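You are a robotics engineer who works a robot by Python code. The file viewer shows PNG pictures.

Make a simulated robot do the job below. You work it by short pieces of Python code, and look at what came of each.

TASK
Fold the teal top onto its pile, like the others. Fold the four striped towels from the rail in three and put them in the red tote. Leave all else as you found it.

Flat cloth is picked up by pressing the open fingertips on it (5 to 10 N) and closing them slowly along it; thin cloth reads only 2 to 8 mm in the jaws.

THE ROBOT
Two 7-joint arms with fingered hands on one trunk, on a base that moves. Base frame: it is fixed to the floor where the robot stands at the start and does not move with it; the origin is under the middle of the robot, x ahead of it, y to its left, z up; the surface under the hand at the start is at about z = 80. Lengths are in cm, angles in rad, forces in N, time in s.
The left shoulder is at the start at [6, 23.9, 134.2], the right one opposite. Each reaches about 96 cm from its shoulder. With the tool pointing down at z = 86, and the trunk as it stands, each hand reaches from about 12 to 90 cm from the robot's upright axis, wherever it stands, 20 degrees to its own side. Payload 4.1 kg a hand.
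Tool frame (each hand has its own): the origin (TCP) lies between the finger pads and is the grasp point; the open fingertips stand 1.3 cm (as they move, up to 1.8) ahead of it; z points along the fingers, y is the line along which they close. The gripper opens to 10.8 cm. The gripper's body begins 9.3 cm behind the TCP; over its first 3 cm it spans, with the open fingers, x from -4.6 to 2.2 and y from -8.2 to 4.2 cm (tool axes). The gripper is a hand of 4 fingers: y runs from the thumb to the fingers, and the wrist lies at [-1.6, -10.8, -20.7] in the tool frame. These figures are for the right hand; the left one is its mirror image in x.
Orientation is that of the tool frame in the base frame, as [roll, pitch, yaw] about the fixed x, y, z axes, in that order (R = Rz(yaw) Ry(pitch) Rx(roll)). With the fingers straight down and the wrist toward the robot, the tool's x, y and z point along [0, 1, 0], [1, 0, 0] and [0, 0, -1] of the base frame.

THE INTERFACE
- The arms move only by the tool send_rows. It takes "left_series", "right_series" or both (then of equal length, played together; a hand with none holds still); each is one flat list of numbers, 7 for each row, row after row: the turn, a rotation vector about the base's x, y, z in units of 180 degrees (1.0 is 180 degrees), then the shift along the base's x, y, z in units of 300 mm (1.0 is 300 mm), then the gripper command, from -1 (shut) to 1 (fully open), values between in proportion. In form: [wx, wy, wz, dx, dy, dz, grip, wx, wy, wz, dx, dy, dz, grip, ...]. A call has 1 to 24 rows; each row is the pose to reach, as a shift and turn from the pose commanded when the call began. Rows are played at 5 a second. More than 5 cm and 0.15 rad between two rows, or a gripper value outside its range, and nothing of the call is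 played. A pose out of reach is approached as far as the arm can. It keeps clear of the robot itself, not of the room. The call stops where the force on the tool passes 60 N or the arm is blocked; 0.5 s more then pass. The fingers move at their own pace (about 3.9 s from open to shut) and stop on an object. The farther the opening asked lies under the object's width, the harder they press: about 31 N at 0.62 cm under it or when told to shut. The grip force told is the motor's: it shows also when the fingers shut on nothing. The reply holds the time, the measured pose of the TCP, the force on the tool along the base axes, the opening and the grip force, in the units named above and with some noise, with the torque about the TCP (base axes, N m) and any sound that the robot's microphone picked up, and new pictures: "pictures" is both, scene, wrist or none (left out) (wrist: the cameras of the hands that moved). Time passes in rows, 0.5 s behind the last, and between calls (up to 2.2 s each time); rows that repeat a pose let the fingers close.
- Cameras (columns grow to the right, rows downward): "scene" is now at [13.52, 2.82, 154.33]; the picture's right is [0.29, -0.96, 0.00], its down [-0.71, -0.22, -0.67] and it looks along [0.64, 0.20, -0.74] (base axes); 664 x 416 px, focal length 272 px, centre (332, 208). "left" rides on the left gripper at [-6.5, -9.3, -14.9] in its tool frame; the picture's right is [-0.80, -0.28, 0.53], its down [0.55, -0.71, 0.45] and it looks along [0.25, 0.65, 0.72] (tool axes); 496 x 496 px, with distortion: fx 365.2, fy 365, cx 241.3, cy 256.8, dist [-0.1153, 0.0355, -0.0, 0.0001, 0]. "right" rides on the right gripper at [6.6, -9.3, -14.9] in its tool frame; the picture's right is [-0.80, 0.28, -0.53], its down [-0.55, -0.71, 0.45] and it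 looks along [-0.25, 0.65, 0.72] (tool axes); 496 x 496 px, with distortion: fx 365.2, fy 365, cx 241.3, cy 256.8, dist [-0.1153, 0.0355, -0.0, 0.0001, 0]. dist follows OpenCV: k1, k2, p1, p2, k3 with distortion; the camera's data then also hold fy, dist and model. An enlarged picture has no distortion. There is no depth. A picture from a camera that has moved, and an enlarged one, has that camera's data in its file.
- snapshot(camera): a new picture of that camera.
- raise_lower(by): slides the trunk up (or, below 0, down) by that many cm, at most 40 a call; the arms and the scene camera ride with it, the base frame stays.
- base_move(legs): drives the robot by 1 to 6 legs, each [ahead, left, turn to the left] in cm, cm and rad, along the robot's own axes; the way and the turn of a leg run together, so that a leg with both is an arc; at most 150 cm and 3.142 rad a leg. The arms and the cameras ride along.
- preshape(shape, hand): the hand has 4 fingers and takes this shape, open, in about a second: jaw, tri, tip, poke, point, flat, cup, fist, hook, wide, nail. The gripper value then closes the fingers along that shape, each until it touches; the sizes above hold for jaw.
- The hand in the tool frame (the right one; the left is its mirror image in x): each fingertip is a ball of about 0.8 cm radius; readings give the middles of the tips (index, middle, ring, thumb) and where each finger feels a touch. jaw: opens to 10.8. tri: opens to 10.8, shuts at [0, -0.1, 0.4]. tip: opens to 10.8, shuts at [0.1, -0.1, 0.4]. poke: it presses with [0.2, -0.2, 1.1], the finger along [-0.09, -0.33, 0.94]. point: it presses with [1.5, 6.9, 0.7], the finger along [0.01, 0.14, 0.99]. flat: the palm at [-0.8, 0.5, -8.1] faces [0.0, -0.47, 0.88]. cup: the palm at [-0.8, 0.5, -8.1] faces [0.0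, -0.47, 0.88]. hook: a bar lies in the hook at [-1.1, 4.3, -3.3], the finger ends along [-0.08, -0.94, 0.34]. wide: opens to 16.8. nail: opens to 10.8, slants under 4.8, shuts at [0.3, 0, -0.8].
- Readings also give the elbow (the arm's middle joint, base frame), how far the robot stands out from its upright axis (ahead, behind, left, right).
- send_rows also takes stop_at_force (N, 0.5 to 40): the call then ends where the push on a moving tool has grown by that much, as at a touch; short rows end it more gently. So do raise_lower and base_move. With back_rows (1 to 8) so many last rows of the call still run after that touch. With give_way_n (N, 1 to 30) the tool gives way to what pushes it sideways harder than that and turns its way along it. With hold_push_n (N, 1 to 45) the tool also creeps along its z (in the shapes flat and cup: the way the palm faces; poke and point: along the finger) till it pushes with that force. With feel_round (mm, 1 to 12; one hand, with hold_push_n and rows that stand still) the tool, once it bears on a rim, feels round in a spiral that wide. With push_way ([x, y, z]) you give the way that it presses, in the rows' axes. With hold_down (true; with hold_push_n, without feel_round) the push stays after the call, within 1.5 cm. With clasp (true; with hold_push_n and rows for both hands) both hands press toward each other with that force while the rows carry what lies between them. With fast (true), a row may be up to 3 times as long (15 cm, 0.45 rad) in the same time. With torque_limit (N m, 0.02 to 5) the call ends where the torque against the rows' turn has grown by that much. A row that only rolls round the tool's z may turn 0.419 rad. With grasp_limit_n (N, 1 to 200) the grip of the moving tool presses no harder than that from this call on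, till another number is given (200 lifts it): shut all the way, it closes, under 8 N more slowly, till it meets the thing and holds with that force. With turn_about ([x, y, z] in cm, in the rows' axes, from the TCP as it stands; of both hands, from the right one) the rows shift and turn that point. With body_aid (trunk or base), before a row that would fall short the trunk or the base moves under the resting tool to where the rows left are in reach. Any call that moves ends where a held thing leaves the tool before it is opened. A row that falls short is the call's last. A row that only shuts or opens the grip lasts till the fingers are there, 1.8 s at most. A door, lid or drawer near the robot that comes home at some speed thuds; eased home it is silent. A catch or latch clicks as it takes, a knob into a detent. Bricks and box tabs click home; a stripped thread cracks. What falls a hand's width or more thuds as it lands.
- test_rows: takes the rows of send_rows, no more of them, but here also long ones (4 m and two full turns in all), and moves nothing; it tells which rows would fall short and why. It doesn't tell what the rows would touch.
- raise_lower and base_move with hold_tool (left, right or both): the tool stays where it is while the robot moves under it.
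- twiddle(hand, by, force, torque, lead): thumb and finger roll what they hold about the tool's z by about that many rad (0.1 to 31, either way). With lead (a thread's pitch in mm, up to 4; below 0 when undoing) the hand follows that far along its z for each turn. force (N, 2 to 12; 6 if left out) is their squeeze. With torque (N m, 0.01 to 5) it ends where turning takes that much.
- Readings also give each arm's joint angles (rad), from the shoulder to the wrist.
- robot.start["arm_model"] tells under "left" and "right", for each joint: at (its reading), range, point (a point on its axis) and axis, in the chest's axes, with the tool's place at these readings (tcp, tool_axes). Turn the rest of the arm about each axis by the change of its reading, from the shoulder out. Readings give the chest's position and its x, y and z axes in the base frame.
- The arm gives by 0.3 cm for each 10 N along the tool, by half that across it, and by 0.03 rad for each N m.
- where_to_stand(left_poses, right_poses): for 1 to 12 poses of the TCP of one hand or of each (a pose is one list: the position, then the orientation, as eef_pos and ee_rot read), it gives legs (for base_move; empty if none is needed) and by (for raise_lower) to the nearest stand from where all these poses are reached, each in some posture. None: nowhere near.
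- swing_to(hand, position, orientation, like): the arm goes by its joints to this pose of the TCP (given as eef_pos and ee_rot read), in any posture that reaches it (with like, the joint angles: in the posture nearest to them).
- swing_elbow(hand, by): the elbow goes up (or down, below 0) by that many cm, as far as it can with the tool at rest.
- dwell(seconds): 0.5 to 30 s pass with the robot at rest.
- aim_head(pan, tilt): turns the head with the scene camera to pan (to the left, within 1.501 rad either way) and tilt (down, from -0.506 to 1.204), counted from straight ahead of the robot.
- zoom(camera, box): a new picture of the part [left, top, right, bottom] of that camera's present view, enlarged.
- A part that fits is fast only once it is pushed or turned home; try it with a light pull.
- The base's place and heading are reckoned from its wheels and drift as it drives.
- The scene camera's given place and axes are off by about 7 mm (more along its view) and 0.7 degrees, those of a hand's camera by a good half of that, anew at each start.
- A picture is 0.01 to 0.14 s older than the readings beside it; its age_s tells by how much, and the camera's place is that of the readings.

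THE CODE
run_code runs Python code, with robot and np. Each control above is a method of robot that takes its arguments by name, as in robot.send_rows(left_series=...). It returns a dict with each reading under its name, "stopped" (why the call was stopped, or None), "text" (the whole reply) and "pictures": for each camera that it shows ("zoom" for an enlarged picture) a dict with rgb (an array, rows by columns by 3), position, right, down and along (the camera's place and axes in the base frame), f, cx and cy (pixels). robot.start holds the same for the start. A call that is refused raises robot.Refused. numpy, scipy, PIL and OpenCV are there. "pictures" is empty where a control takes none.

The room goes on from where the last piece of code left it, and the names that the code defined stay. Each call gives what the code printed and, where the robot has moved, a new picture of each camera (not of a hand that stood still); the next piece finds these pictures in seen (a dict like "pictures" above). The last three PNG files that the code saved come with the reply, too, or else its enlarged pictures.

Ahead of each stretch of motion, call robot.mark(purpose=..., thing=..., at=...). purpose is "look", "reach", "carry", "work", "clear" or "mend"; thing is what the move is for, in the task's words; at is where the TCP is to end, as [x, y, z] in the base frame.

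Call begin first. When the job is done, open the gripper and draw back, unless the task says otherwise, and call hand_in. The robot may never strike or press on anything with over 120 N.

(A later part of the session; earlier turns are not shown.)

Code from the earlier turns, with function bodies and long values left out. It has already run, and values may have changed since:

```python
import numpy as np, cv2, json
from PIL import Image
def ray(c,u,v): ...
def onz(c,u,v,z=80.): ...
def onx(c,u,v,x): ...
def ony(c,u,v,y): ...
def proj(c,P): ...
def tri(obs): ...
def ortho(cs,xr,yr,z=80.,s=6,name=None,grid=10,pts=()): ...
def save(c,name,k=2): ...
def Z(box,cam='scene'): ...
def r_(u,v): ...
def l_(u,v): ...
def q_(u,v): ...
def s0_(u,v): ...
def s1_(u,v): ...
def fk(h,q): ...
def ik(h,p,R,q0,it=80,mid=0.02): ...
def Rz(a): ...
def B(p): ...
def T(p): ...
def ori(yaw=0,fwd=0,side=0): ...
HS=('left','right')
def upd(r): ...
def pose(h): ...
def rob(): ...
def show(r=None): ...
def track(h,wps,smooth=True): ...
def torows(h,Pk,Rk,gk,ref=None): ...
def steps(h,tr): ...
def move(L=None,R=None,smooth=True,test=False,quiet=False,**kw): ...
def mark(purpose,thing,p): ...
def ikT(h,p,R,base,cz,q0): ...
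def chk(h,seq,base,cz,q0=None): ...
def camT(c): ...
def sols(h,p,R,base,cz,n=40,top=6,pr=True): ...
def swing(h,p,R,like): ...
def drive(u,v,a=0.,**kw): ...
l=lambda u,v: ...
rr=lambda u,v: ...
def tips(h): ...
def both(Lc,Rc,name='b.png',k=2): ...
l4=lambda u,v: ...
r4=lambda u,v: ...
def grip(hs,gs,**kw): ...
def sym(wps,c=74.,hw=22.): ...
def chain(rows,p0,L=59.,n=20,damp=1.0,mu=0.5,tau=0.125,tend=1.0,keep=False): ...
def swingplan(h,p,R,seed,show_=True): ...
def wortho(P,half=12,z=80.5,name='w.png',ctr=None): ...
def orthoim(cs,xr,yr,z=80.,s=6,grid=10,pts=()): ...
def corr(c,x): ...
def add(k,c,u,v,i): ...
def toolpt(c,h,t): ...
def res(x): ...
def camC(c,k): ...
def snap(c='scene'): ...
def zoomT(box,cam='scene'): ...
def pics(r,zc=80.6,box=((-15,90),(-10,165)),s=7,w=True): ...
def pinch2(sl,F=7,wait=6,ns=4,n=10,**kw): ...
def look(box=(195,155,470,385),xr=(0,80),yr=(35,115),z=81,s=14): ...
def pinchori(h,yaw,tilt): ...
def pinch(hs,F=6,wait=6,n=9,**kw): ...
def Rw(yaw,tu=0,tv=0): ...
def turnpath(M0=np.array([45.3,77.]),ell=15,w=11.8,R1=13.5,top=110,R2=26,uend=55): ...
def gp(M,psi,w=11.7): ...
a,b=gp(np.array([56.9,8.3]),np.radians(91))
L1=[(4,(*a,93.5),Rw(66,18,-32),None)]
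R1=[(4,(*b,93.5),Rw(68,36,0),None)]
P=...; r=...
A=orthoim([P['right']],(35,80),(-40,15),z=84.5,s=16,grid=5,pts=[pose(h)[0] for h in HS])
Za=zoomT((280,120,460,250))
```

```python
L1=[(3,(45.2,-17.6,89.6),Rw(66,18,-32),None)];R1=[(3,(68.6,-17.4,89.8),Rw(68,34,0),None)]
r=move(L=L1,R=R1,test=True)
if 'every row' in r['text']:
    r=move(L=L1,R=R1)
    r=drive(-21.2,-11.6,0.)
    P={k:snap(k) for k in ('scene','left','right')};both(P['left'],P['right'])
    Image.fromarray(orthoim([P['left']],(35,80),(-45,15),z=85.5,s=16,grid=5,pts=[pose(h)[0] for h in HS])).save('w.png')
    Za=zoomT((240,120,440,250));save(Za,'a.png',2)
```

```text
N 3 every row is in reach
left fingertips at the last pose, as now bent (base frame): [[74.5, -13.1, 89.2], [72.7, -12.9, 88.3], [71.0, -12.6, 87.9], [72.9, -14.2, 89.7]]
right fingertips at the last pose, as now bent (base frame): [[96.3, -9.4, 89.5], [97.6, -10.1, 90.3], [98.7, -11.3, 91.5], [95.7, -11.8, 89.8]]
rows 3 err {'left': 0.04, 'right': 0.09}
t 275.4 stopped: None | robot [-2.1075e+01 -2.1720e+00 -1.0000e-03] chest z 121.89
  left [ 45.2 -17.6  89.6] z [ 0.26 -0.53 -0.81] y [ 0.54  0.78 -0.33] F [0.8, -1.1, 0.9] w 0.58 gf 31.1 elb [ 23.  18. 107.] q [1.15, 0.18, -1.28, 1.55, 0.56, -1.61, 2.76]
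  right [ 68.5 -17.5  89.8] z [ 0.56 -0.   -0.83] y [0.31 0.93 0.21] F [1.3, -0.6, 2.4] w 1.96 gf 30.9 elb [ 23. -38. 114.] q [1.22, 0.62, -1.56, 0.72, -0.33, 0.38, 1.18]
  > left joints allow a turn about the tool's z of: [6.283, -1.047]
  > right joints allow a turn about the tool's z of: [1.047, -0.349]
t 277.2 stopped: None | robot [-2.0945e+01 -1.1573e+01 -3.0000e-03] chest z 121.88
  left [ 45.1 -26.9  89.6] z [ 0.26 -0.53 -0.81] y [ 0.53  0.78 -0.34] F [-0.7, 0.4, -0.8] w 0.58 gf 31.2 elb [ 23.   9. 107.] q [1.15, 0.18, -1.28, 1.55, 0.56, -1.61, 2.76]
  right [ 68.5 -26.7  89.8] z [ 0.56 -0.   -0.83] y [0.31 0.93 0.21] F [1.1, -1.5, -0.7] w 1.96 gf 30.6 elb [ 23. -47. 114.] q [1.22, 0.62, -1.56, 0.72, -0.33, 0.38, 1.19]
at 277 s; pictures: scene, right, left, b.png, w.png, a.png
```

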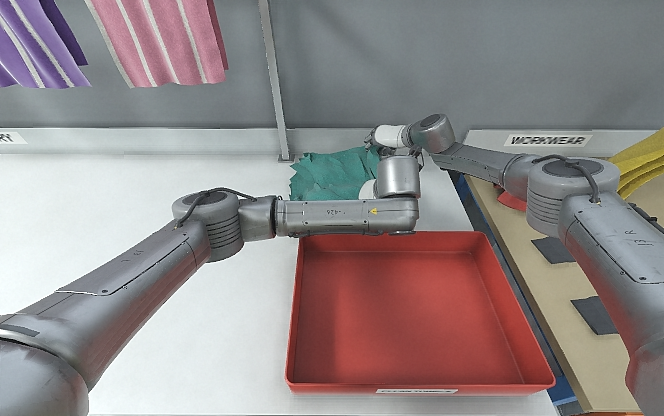

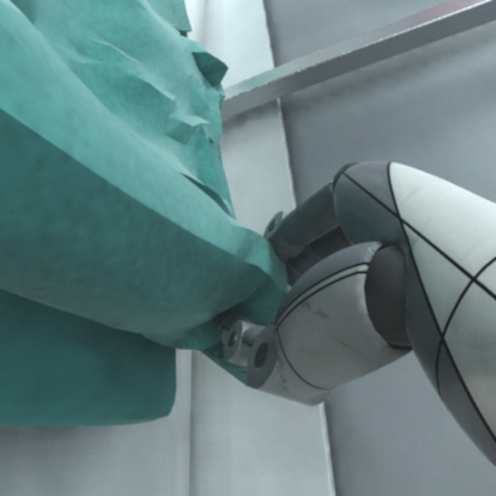

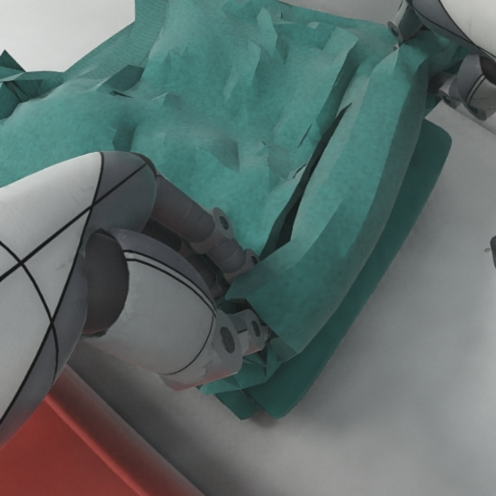

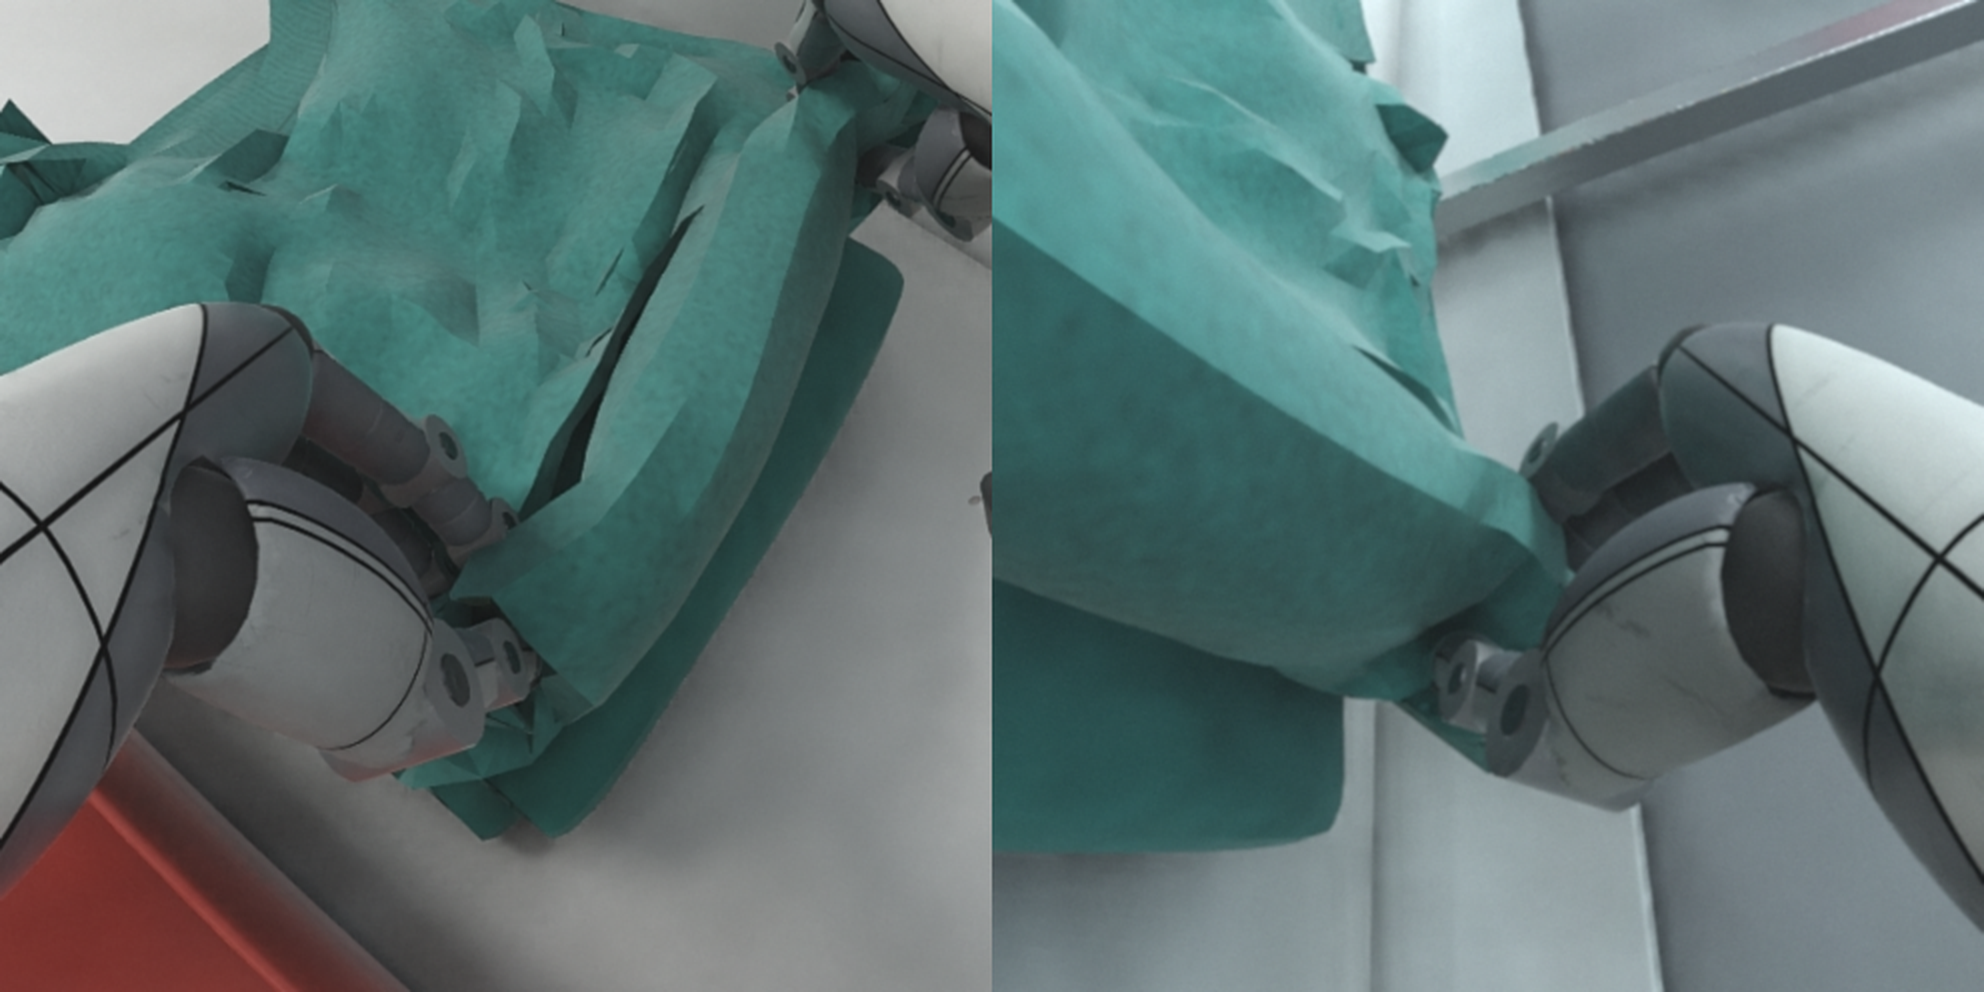

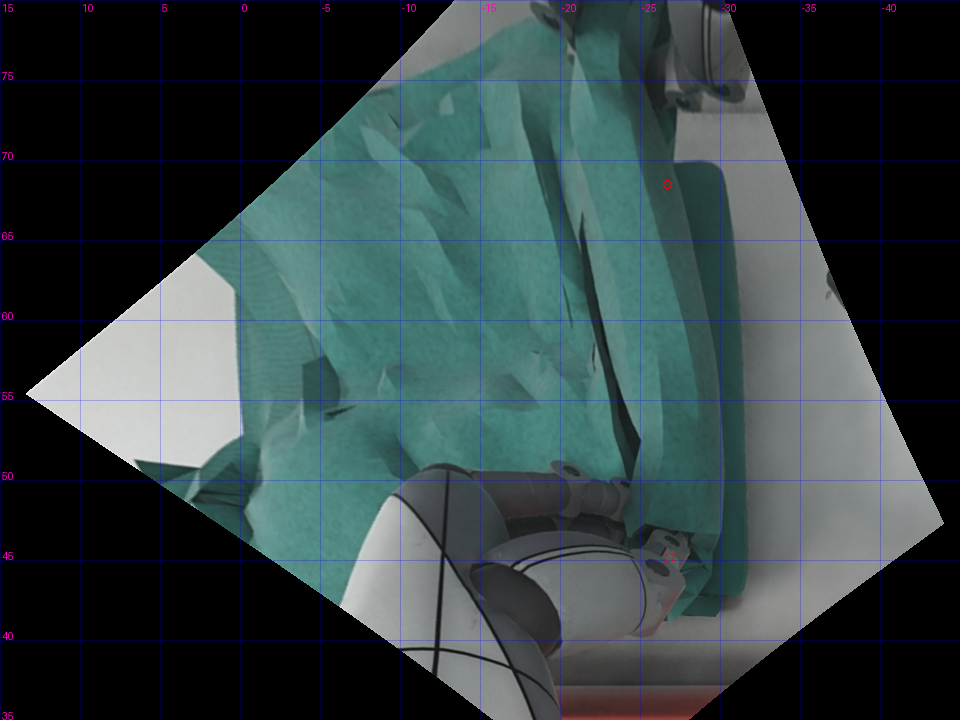

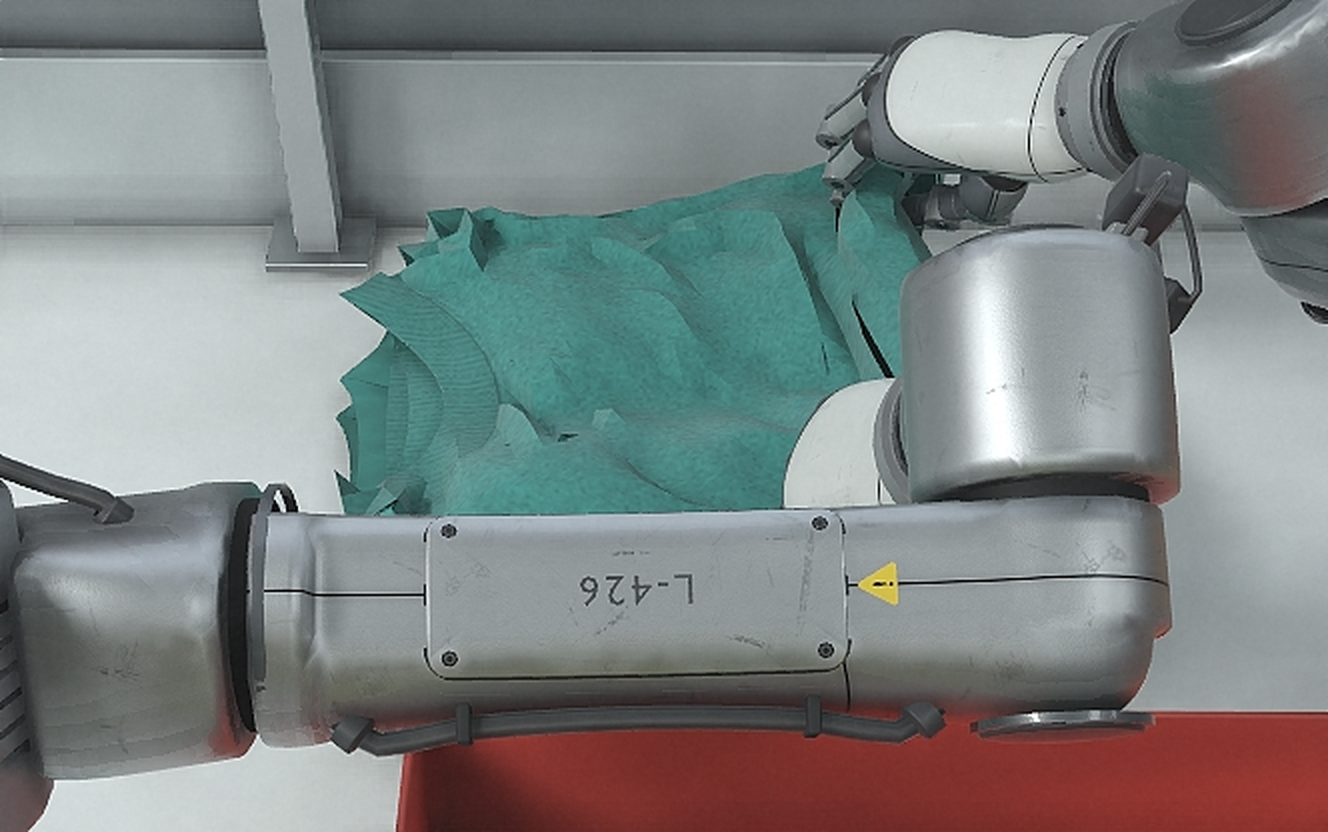

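```python
L1=[(3,(45.2,-28.0,87.4),Rw(66,16,-30),None)];R1=[(3,(68.4,-28.0,87.5),Rw(68,32,0),None)]
L2=[(7,(45.0,-28.7,87.6),None,5.2),(3,(44.2,-28.6,92),None,6.0),(7,(38,-16,102),Rw(35,14,-16),None)]
R2=[(7,(68.3,-28.7,87.7),None,5.6),(3,(67.0,-28.8,92),None,6.2),(7,(55,-33,102),Rw(45,26,0),None)]
r=move(L=L1+L2,R=R1+R2,test=True)
if 'every row' in r['text']:
    r=move(L=L1,R=R1)
    mark('clear','teal top',(46,-25,102))
    r=move(L=L2,R=R2,pictures='both')
    P=pics(r,zc=87,box=((25,85),(-50,20)),s=14)
    Za=zoomT((240,120,440,250));save(Za,'a.png',2)
```

```text
N 20 every row is in reach
left fingertips at the last pose, as now bent (base frame): [[67.5, -12.9, 102.1], [66.0, -11.6, 101.2], [64.6, -10.4, 101.0], [65.5, -13.2, 101.9]]
right fingertips at the last pose, as now bent (base frame): [[84.8, -26.3, 102.0], [85.9, -27.6, 102.5], [86.6, -29.2, 103.2], [83.4, -28.4, 102.0]]
rows 3 err {'left': 0.71, 'right': 0.48}
t 278.3 stopped: None | robot [-2.0944e+01 -1.1563e+01 -3.0000e-03] chest z 121.92
  left [ 45.2 -27.7  88.1] z [ 0.25 -0.5  -0.83] y [ 0.51  0.79 -0.32] F [1.0, 4.9, 15.3] w 0.58 gf 30.8 elb [ 22.   7. 107.] q [1.16, 0.12, -1.28, 1.45, 0.58, -1.6, 2.74]
  right [ 68.4 -27.9  88. ] z [ 0.53  0.01 -0.85] y [0.31 0.93 0.2 ] F [0.9, 0.4, 8.1] w 1.97 gf 30.9 elb [ 23. -46. 112.] q [1.2, 0.57, -1.55, 0.6, -0.29, 0.47, 1.14]
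  > left joints allow a turn about the tool's z of: [6.283, -0.873]
  > right joints allow a turn about the tool's z of: [1.047, -0.175]
rows 17 err {'left': 0.73, 'right': 0.43}
t 284.8 stopped: None | robot [-2.0945e+01 -1.1573e+01 -3.0000e-03] chest z 121.91
  left [ 38.  -16.3 101.4] z [ 0.22 -0.27 -0.94] y [0.84 0.55 0.04] F [-0.3, 1.1, -2.1] w 6.09 gf 0.1 elb [ 25.  19. 116.] q [1.32, 0.49, -1.33, 2.13, 0.65, -1.89, 2.45]
  right [ 55.  -33.1 101.6] z [ 0.43 -0.   -0.9 ] y [0.64 0.71 0.31] F [1.4, -1.4, -0.8] w 6.17 gf 0.1 elb [ 16. -60. 132.] q [1.63, 1.14, -2.05, 1.63, -0.33, -0.12, 1.87]
  > left joints allow a turn about the tool's z of: [5.585, -0.524]
  > right joints allow a turn about the tool's z of: [2.618, -5.585]
at 285 s; pictures: scene, right, left, b.png, o.png, a.png
```

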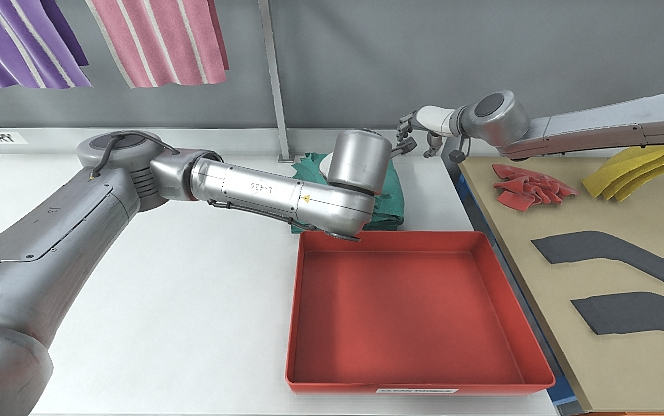

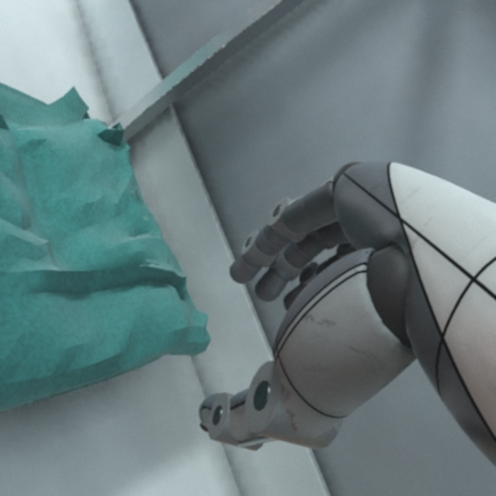

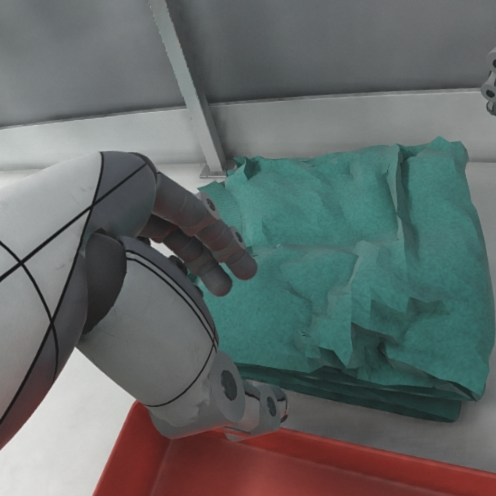

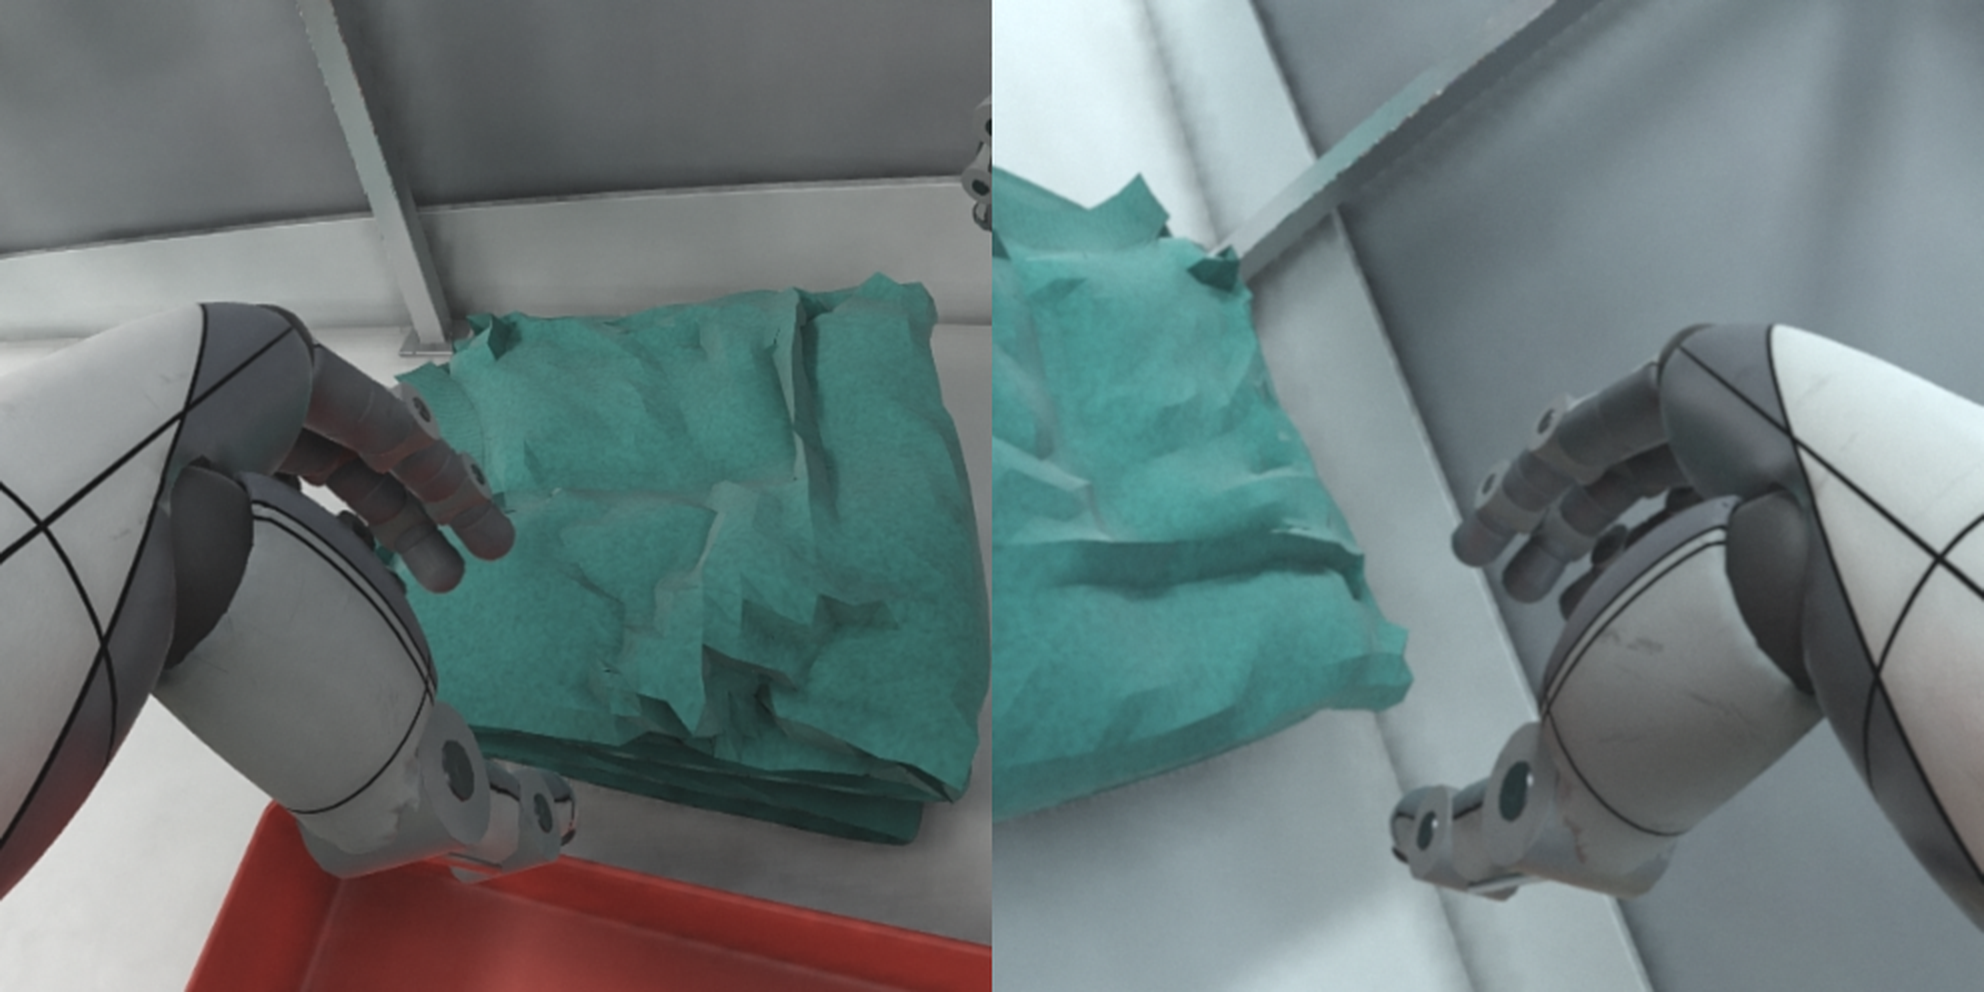

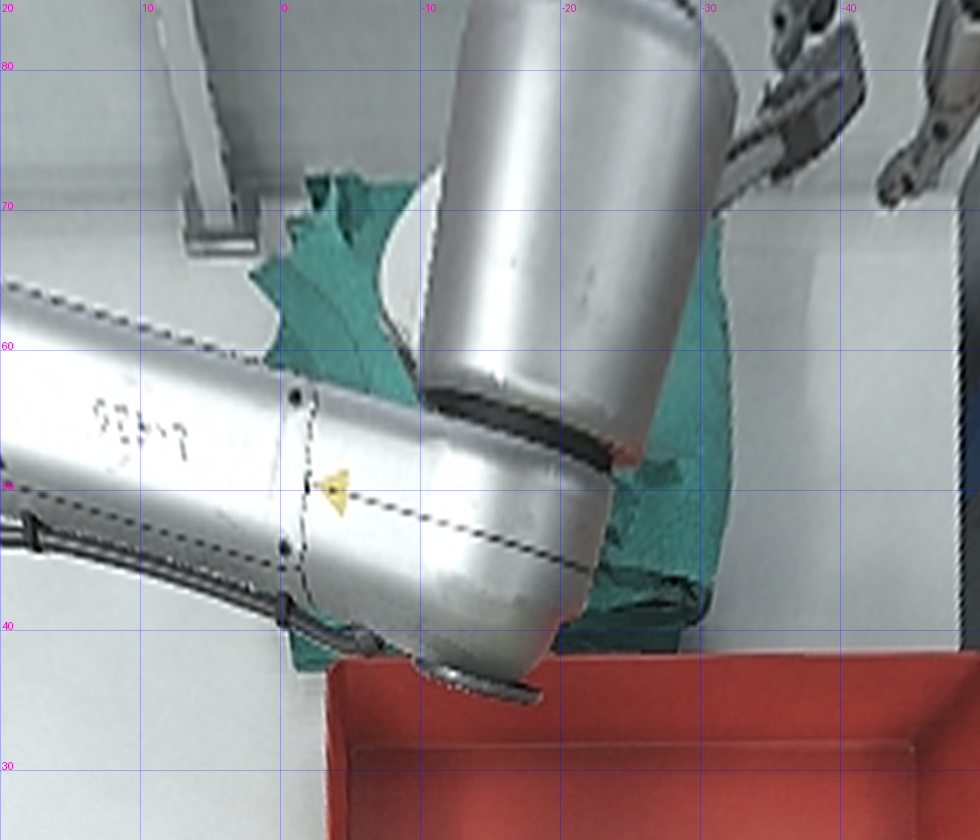

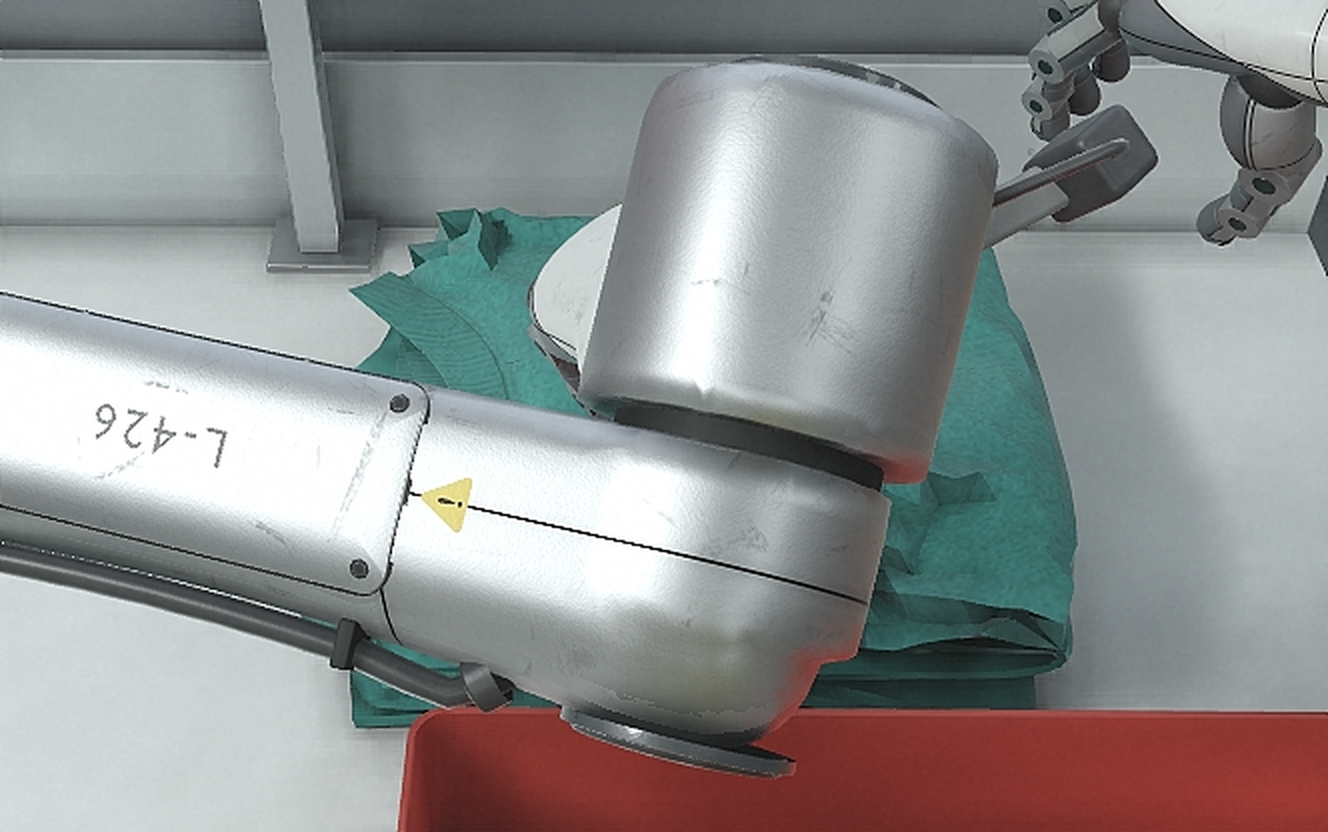

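```python
Zt=zoomT((275,220,575,408));save(Zt,'a.png',2)
S=snap()
Image.fromarray(np.hstack([orthoim([S,Zt],(-5,45),(-56,4),z=88.9,s=14,grid=5),orthoim([S,Zt],(-5,45),(-56,4),z=80.5,s=14,grid=5)])).save('o.png')
Zp=zoomT((80,0,250,106));save(Zp,'p.png',2)
print(S['position'])
```

```text
[ -6.24617576 -11.50439806 142.26324837]
at 285 s; pictures: a.png, o.png, p.png
```

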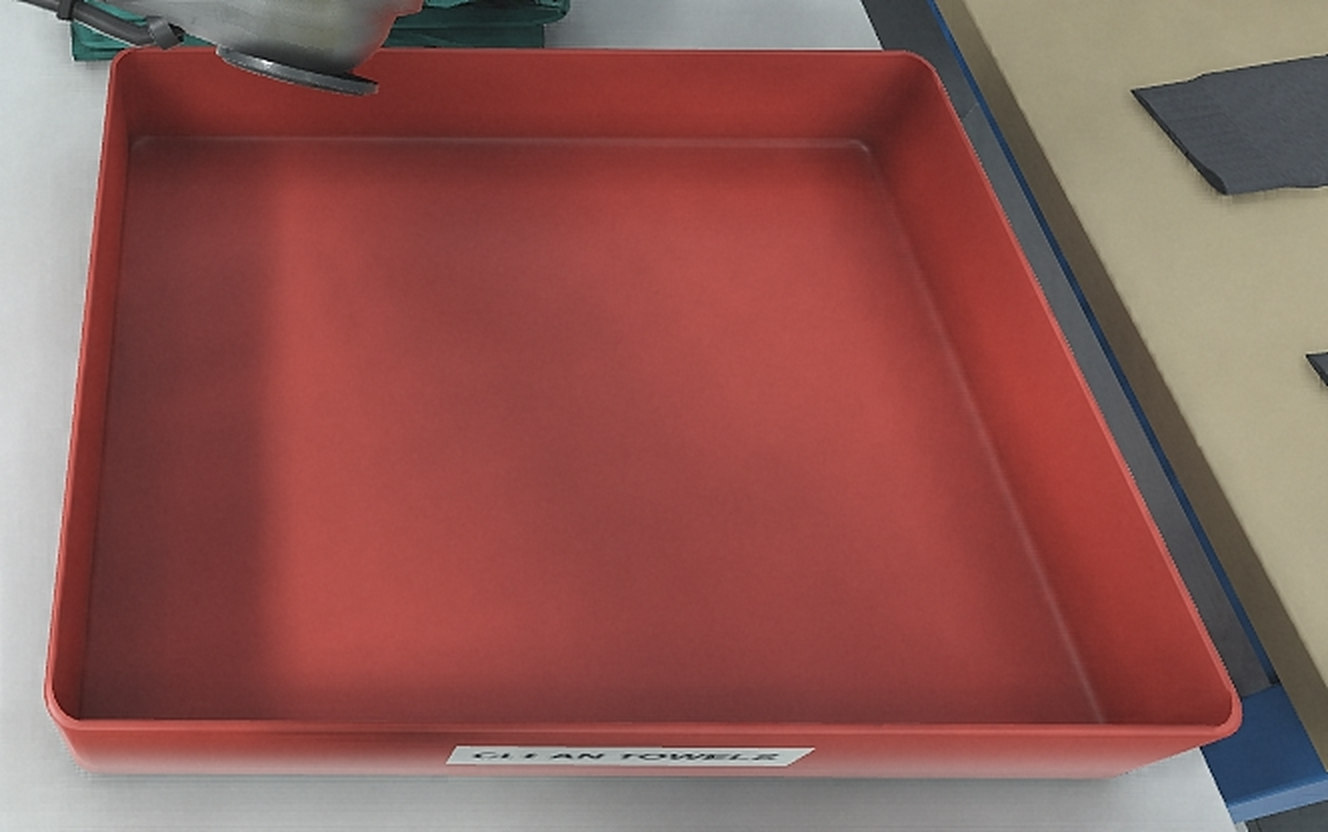

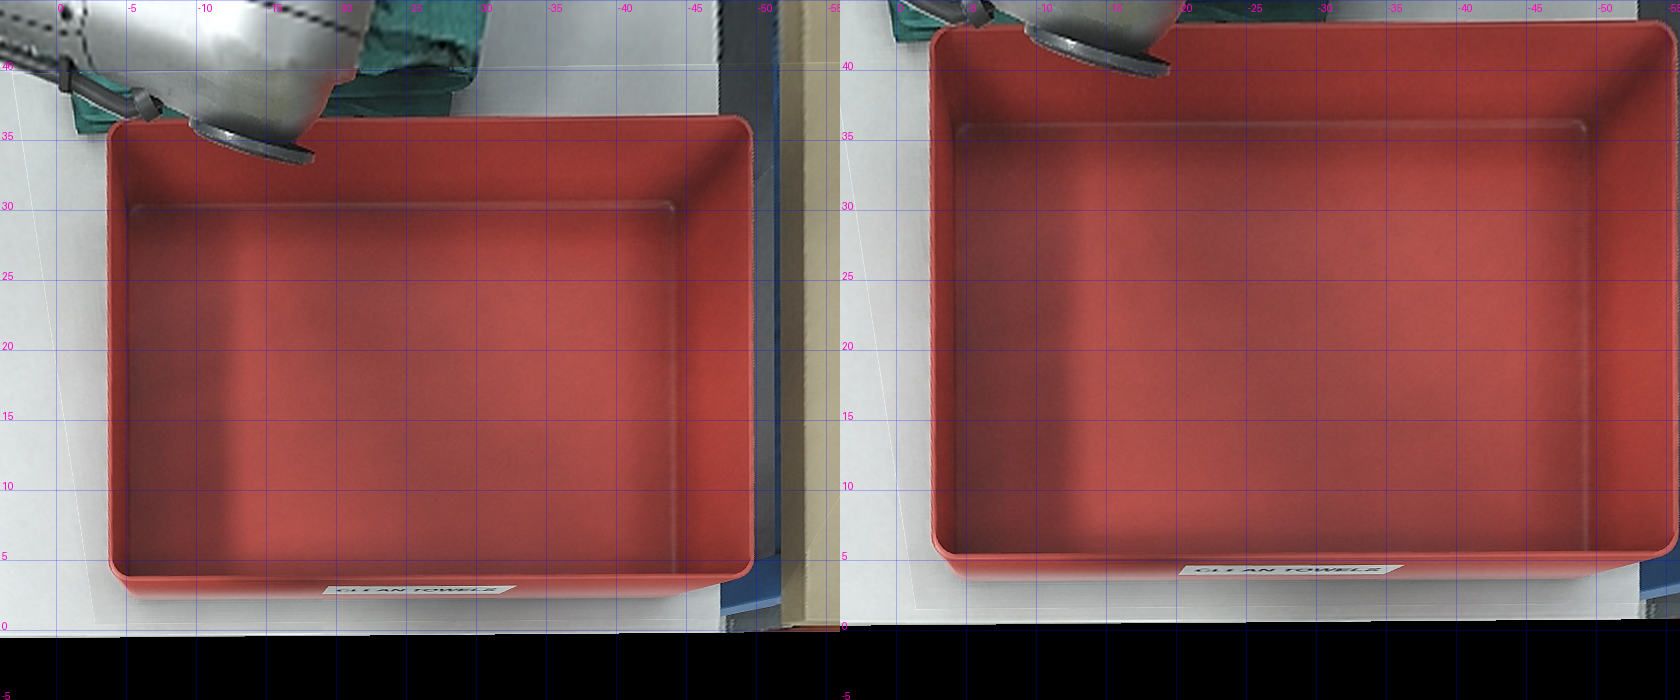

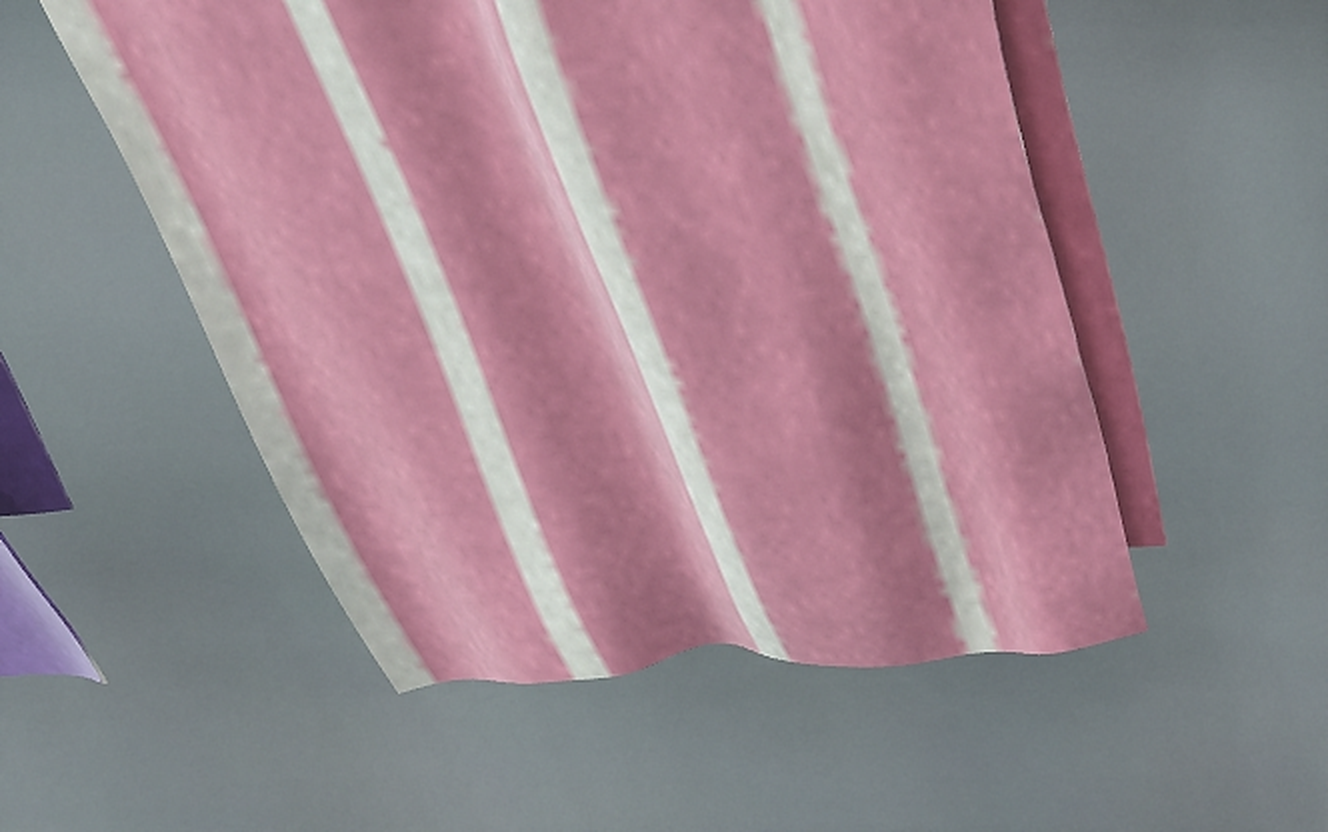

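```python
base=np.array([-22.,25,0]);cz=122
qg=[0.8,0.8,-0.8,2.0,0.4,-1.3,1.05]
for yaw in (0,20):
    print('yaw',yaw)
    seq=[((30,35,95),ori(-yaw,10)),((38,35,102),ori(-yaw,50)),((46,35,107),ori(-yaw,85)),((54,35,111),ori(-yaw,110)),((58,35,117),ori(-yaw,120))]
    q=chk('left',seq,base,cz,qg)
    seq=[((50,35,122),ori(-yaw,110)),((40,35,130),ori(-yaw,90))]
    q=chk('left',seq,base,cz,q)
    seq=[((25,35,130),ori(-yaw,90)),((16,35,132),ori(-yaw,70)),((14,35,128),ori(-yaw,60)),((30,35,110),ori(-yaw,40)),((47,35,94),ori(-yaw,20)),((40,35,86),ori(-yaw,0)),((31,35,83),ori(-yaw,-15))]
    q=chk('left',seq,base+[-15,0,0],cz,q)
sols('left',(58,35,117),ori(-15,120),base,cz)
```

```text
yaw 0
  left [30 35 95] err 0.0 0.00 margin 0.10 q [0.66, 0.63, -1.02, 2.41, 0.12, -1.85, 1.32] elb [10. 66. 98.] wr [ 16.  37. 113.]
  left [ 38  35 102] err 0.0 0.00 margin 0.33 q [0.44, 0.52, -0.92, 2.18, -0.71, -1.32, 1.2] elb [ 4. 64. 92.] wr [ 15.  37. 107.]
  left [ 46  35 107] err 0.0 0.00 margin 0.82 q [0.47, 0.48, -0.78, 1.69, -1.53, -0.95, 1.9] elb [ 5. 63. 92.] wr [24. 37. 98.]
  left [ 54  35 111] err 0.0 0.00 margin 0.55 q [0.81, 0.47, -0.98, 1.12, -1.81, -1.33, 2.45] elb [ 15.  60. 100.] wr [38. 37. 94.]
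  left [ 58  35 117] err 0.0 0.00 margin 0.39 q [1.01, 0.43, -1.06, 0.84, -1.79, -1.48, 2.61] elb [ 20.  56. 106.] wr [45. 37. 97.]
  left [ 50  35 122] err 0.0 0.00 margin 0.80 q [0.84, 0.6, -0.93, 1.48, -1.65, -1.21, 2.17] elb [ 16.  64. 103.] wr [ 34.  37. 105.]
  left [ 40  35 130] err 0.0 0.00 margin 0.38 q [0.69, 0.45, -0.65, 2.13, -1.03, -1.02, 1.2] elb [12. 61. 97.] wr [ 19.  37. 119.]
  left [ 25  35 130] err 0.0 0.00 margin 0.38 q [0.65, 0.38, -0.6, 2.13, -1.04, -0.95, 1.14] elb [-3. 58. 95.] wr [  4.  37. 119.]
  left [ 16  35 132] err 0.7 0.02 margin 0.03 q [0.81, 0.05, -0.55, 2.48, -0.67, -1.58, 0.39] elb [ 0. 45. 97.] wr [ -7.  36. 129.]
  left [ 14  35 128] err 2.2 0.07 margin 0.03 q [0.78, -0.12, -0.52, 2.48, -0.7, -1.73, 0.21] elb [-2. 39. 96.] wr [ -8.  35. 129.]
  left [ 30  35 110] err 0.0 0.00 margin 0.41 q [0.58, 0.14, -0.48, 2.1, -0.37, -1.42, 0.6] elb [-6. 50. 92.] wr [  8.  37. 119.]
  left [47 35 94] err 0.0 0.00 margin 0.63 q [0.83, 0.23, -0.53, 1.3, -0.01, -1.1, 0.77] elb [ 1. 52. 99.] wr [ 30.  37. 110.]
  left [40 35 86] err 0.0 0.00 margin 0.67 q [0.82, 0.3, -0.67, 1.36, 0.29, -1.33, 0.81] elb [ 1. 54. 99.] wr [ 29.  37. 107.]
  left [31 35 83] err 0.0 0.00 margin 0.48 q [0.81, 0.44, -0.84, 1.56, 0.59, -1.53, 0.96] elb [  1.  59. 100.] wr [ 26.  37. 106.]
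yaw 20
  left [30 35 95] err 0.0 0.00 margin 0.07 q [0.67, 0.83, -1.02, 2.45, 0.29, -1.47, 1.14] elb [  9.  73. 103.] wr [ 17.  41. 113.]
  left [ 38  35 102] err 0.0 0.00 margin 0.29 q [0.37, 0.71, -0.82, 2.22, -0.49, -0.86, 1.19] elb [ 1. 71. 95.] wr [ 17.  44. 107.]
  left [ 46  35 107] err 0.0 0.00 margin 0.25 q [0.2, -0.15, -0.05, 1.71, -0.91, 0.32, 0.88] elb [-5. 43. 86.] wr [26. 44. 98.]
  left [ 54  35 111] err 0.0 0.00 margin 0.26 q [0.53, -0.14, 0.03, 1.23, -0.22, 0.84, 0.23] elb [ 6. 42. 91.] wr [40. 42. 94.]
  left [ 58  35 117] err 0.0 0.00 margin 0.40 q [0.74, -0.0, -0.13, 1.03, 0.14, 1.02, 0.03] elb [13. 45. 95.] wr [47. 41. 97.]
  left [ 50  35 122] err 0.0 0.00 margin 0.40 q [0.49, 0.0, -0.19, 1.7, 0.19, 0.42, -0.08] elb [ 6. 47. 90.] wr [ 36.  42. 105.]
  left [ 40  35 130] err 0.0 0.00 margin 0.26 q [0.48, 0.05, -0.25, 2.26, -0.23, -0.49, 0.35] elb [ 6. 48. 90.] wr [ 21.  44. 119.]
  left [ 25  35 130] err 0.0 0.00 margin 0.30 q [0.5, 0.17, -0.31, 2.22, -0.43, -0.47, 0.64] elb [-8. 52. 90.] wr [  6.  44. 119.]
  left [ 16  35 132] err 6.6 0.15 margin 0.03 q [0.78, 0.6, -0.54, 2.48, -0.19, -1.36, 0.89] elb [ -1.  65. 102.] wr [ -1.  44. 128.]
  left [ 14  35 128] err 10.1 0.25 margin 0.03 q [0.74, 0.45, -0.48, 2.48, -0.07, -1.6, 0.7] elb [-1. 60. 99.] wr [  0.  43. 128.]
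  left [ 30  35 110] err 0.0 0.00 margin 0.32 q [0.62, 0.55, -0.56, 2.19, 0.1, -1.16, 0.74] elb [-5. 65. 97.] wr [ 10.  44. 119.]
  left [47 35 94] err 0.0 0.00 margin 0.88 q [0.89, 0.48, -0.75, 1.37, 0.44, -0.85, 0.59] elb [  3.  60. 103.] wr [ 31.  42. 110.]
  left [40 35 86] err 0.0 0.00 margin 0.91 q [0.91, 0.51, -0.91, 1.41, 0.66, -1.09, 0.62] elb [  3.  60. 104.] wr [ 30.  40. 107.]
  left [31 35 83] err 0.0 0.00 margin 0.73 q [0.94, 0.59, -1.06, 1.58, 0.84, -1.28, 0.76] elb [  3.  63. 106.] wr [ 27.  38. 106.]
  m 0.66 [0.94, 0.47, -1.04, 1.26, 1.28, 1.35, -0.62] elb [ 18.  59. 104.] wr [46. 40. 97.]
  m 0.52 [0.73, 0.12, -0.38, 1.13, 0.52, 1.02, -0.28] elb [14. 49. 96.] wr [46. 40. 97.]
  m 0.11 [0.87, -0.29, 0.56, 0.9, -0.6, 1.16, 0.27] elb [13. 35. 99.] wr [46. 40. 97.]
  m 0.09 [1.04, 0.49, -1.14, 0.82, -1.8, -1.47, 2.91] elb [ 20.  58. 107.] wr [46. 40. 97.]
  m 0.06 [0.88, -0.34, 0.94, 1.23, 2.14, -1.17, -2.4] elb [12. 34. 98.] wr [46. 40. 97.]
at 285 s; pictures: none, as the robot has not moved
```

```python
def tw(wps,c,hw=10.,du=0.):
    """wps: (rows,u,z,fwd[,side_in,yaw_in,opening,hw])"""
    L=[];R=[]
    for n,u,z,fwd,*k in wps:
        k=list(k)+[8,0,None,hw][len(k):];s,y,g,w=k
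        L.append((n,(u+du,c+w,z),ori(-y,fwd,-s),g));R.append((n,(u+du,c-w,z),ori(y,fwd,s),g))
    return dict(L=L,R=R)
print(ori(0,0,8)[:,2].round(2),ori(0,118,8)[:,2].round(2))
b=rob();c0=b[1];du=b[0]+22
for s in (8,):
  for e in (118,112):
    seq=[(10,42,108,55,s),(6,48,108,90,s),(4,53,110.5,e-3,s),(3,58.3,117,e,s),(6,48,126,100,s),(6,33,133,75,s),(4,33,128,62,s),(5,48,112,40,s),(5,63,96,25,s),(4,56,87,5,s),(4,47,83,-10,s)]
    r=move(**tw(seq,c0,du=du),test=True)
seq=[(10,42,108,55,8),(6,48,108,90,8),(4,53,110.5,115,8),(3,58.3,117,118,8)]
chk('left',[(w[1],w[2]) for w in tw(seq,25)['L']],base,cz,[1.2,0.8,-1.6,2.0,0.2,-1.3,1.9])
```

```text
[ 0.    0.14 -0.99] [0.87 0.14 0.46]
N 68 left hand would fall short: row 16 (row 16: the arm would meet the robot's body; short by 1.6 cm and 0.07 rad; another posture of the arm reaches the last pose; with body_aid the robot looks for a place from which the rows are in reach)
right hand would fall short: row 16 (row 16: the arm would meet the robot's body; short by 1.1 cm and 0.035 rad; another posture of the arm reaches the last pose; with body_aid the robot looks for a place from which the rows are in reach)
left fingertips at the last pose, as now bent (base frame): [[78.1, 1.8, 81.9], [77.9, 3.5, 81.7], [77.8, 5.4, 81.9], [70.5, 2.4, 83.3]]
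right fingertips at the last pose, as now bent (base frame): [[79.7, -16.4, 81.9], [79.7, -18.3, 81.8], [79.9, -20.1, 81.8], [72.1, -18.4, 83.3]]
N 68 left hand would fall short: row 15, 16 (row 15: joint 4 at its end (1 is at the shoulder); short by 0.9 cm and 0.07 rad; another posture of the arm reaches the last pose; with body_aid the robot looks for a place from which the rows are in reach)
right hand would fall short: row 16 (row 16: the arm would meet the robot's body; short by 1.1 cm and 0.035 rad; another posture of the arm reaches the last pose; with body_aid the robot looks for a place from which the rows are in reach)
left fingertips at the last pose, as now bent (base frame): [[78.1, 1.8, 81.9], [77.9, 3.5, 81.7], [77.8, 5.4, 81.9], [70.5, 2.4, 83.3]]
right fingertips at the last pose, as now bent (base frame): [[79.7, -16.4, 81.9], [79.7, -18.3, 81.8], [79.9, -20.1, 81.8], [72.1, -18.4, 83.3]]
  left [ 42.  35. 108.] err 0.0 0.00 margin 0.34 q [0.77, 0.82, -1.14, 2.18, -0.58, -1.3, 1.62] elb [ 12.  71. 105.] wr [ 19.  40. 111.]
  left [ 48.  35. 108.] err 0.0 0.00 margin 0.80 q [0.63, 0.64, -0.95, 1.6, -1.55, -1.03, 2.2] elb [ 9. 67. 98.] wr [28. 39. 97.]
  left [ 53.  35. 110.] err 0.0 0.00 margin 0.39 q [0.87, 0.53, -1.1, 1.06, -1.85, -1.42, 2.62] elb [ 16.  61. 102.] wr [39. 39. 92.]
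  left [ 58.  35. 117.] err 0.0 0.00 margin 0.29 q [1.03, 0.51, -1.15, 0.88, -1.77, -1.42, 2.71] elb [ 20.  59. 107.] wr [45. 39. 98.]
at 285 s; pictures: scene
```

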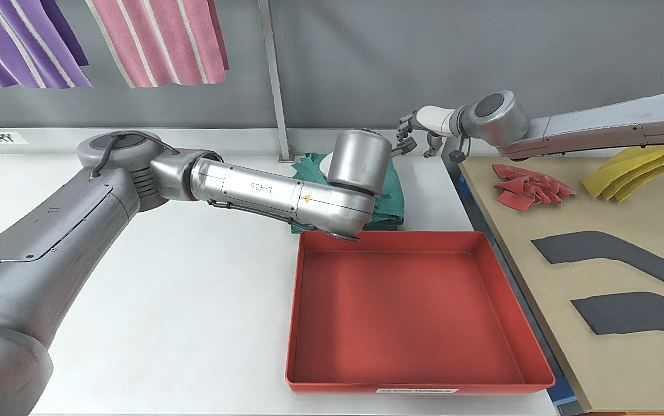

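```python
b=rob();W=tw([(12,42,108,62,8,0,6.2,11)],b[1],du=b[0]+22)
r=move(**W,test=True)
if 'every row' in r['text']:
    mark('reach','pink striped towel',(58,25,117))
    r=move(**W)
    r=drive(-22,25.3,0.)
    S=snap();Zq=zoomT((240,20,424,135));save(Zq,'a.png',2)
    Zs=zoomT((390,130,590,255));save(Zs,'p.png',2)
    P={k:snap(k) for k in HS};both(P['left'],P['right'])
```

```text
N 12 every row is in reach
left fingertips at the last pose, as now bent (base frame): [[71.5, 2.2, 111.1], [71.6, 4.0, 111.0], [71.2, 5.9, 111.1], [67.8, 3.1, 104.4]]
right fingertips at the last pose, as now bent (base frame): [[73.2, -18.0, 111.2], [73.4, -19.9, 111.0], [73.5, -21.7, 111.2], [69.6, -19.6, 104.3]]
rows 12 err {'left': 0.04, 'right': 0.1}
t 288.4 stopped: None | robot [-2.0945e+01 -1.1573e+01 -3.0000e-03] chest z 121.85
  left [ 43.1  -0.6 108. ] z [ 0.87 -0.14 -0.46] y [0.47 0.   0.88] F [0.8, 2.9, -0.9] w 6.15 gf 0.0 elb [ 20.  34. 124.] q [1.41, 0.95, -1.99, 2.17, -0.6, -1.63, 2.28]
  right [ 43.1 -22.7 108. ] z [ 0.87  0.13 -0.47] y [0.47 0.   0.88] F [1.9, 0.7, 1.3] w 6.17 gf 0.0 elb [ 18. -59. 119.] q [1.23, 0.97, -1.76, 2.17, -0.65, -1.54, 2.11]
  > left joints allow a turn about the tool's z of: [2.443, -1.92]
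  > right joints allow a turn about the tool's z of: [1.92, -4.712]
t 291.2 stopped: None | robot [-2.2594e+01  2.4468e+01  1.2000e-02] chest z 121.85
  left [ 41.5  36.3 108. ] z [ 0.88 -0.13 -0.46] y [0.47 0.01 0.88] F [-0.3, 1.9, -2.1] w 6.15 gf 0.0 elb [ 18.  70. 124.] q [1.41, 0.95, -1.99, 2.17, -0.6, -1.63, 2.28]
  right [ 41.7  14.2 108. ] z [ 0.87  0.14 -0.47] y [0.47 0.01 0.88] F [2.1, 1.0, 1.0] w 6.17 gf 0.1 elb [ 17. -22. 119.] q [1.23, 0.97, -1.76, 2.17, -0.65, -1.54, 2.11]
at 291 s; pictures: scene, right, left, a.png, p.png, b.png
```

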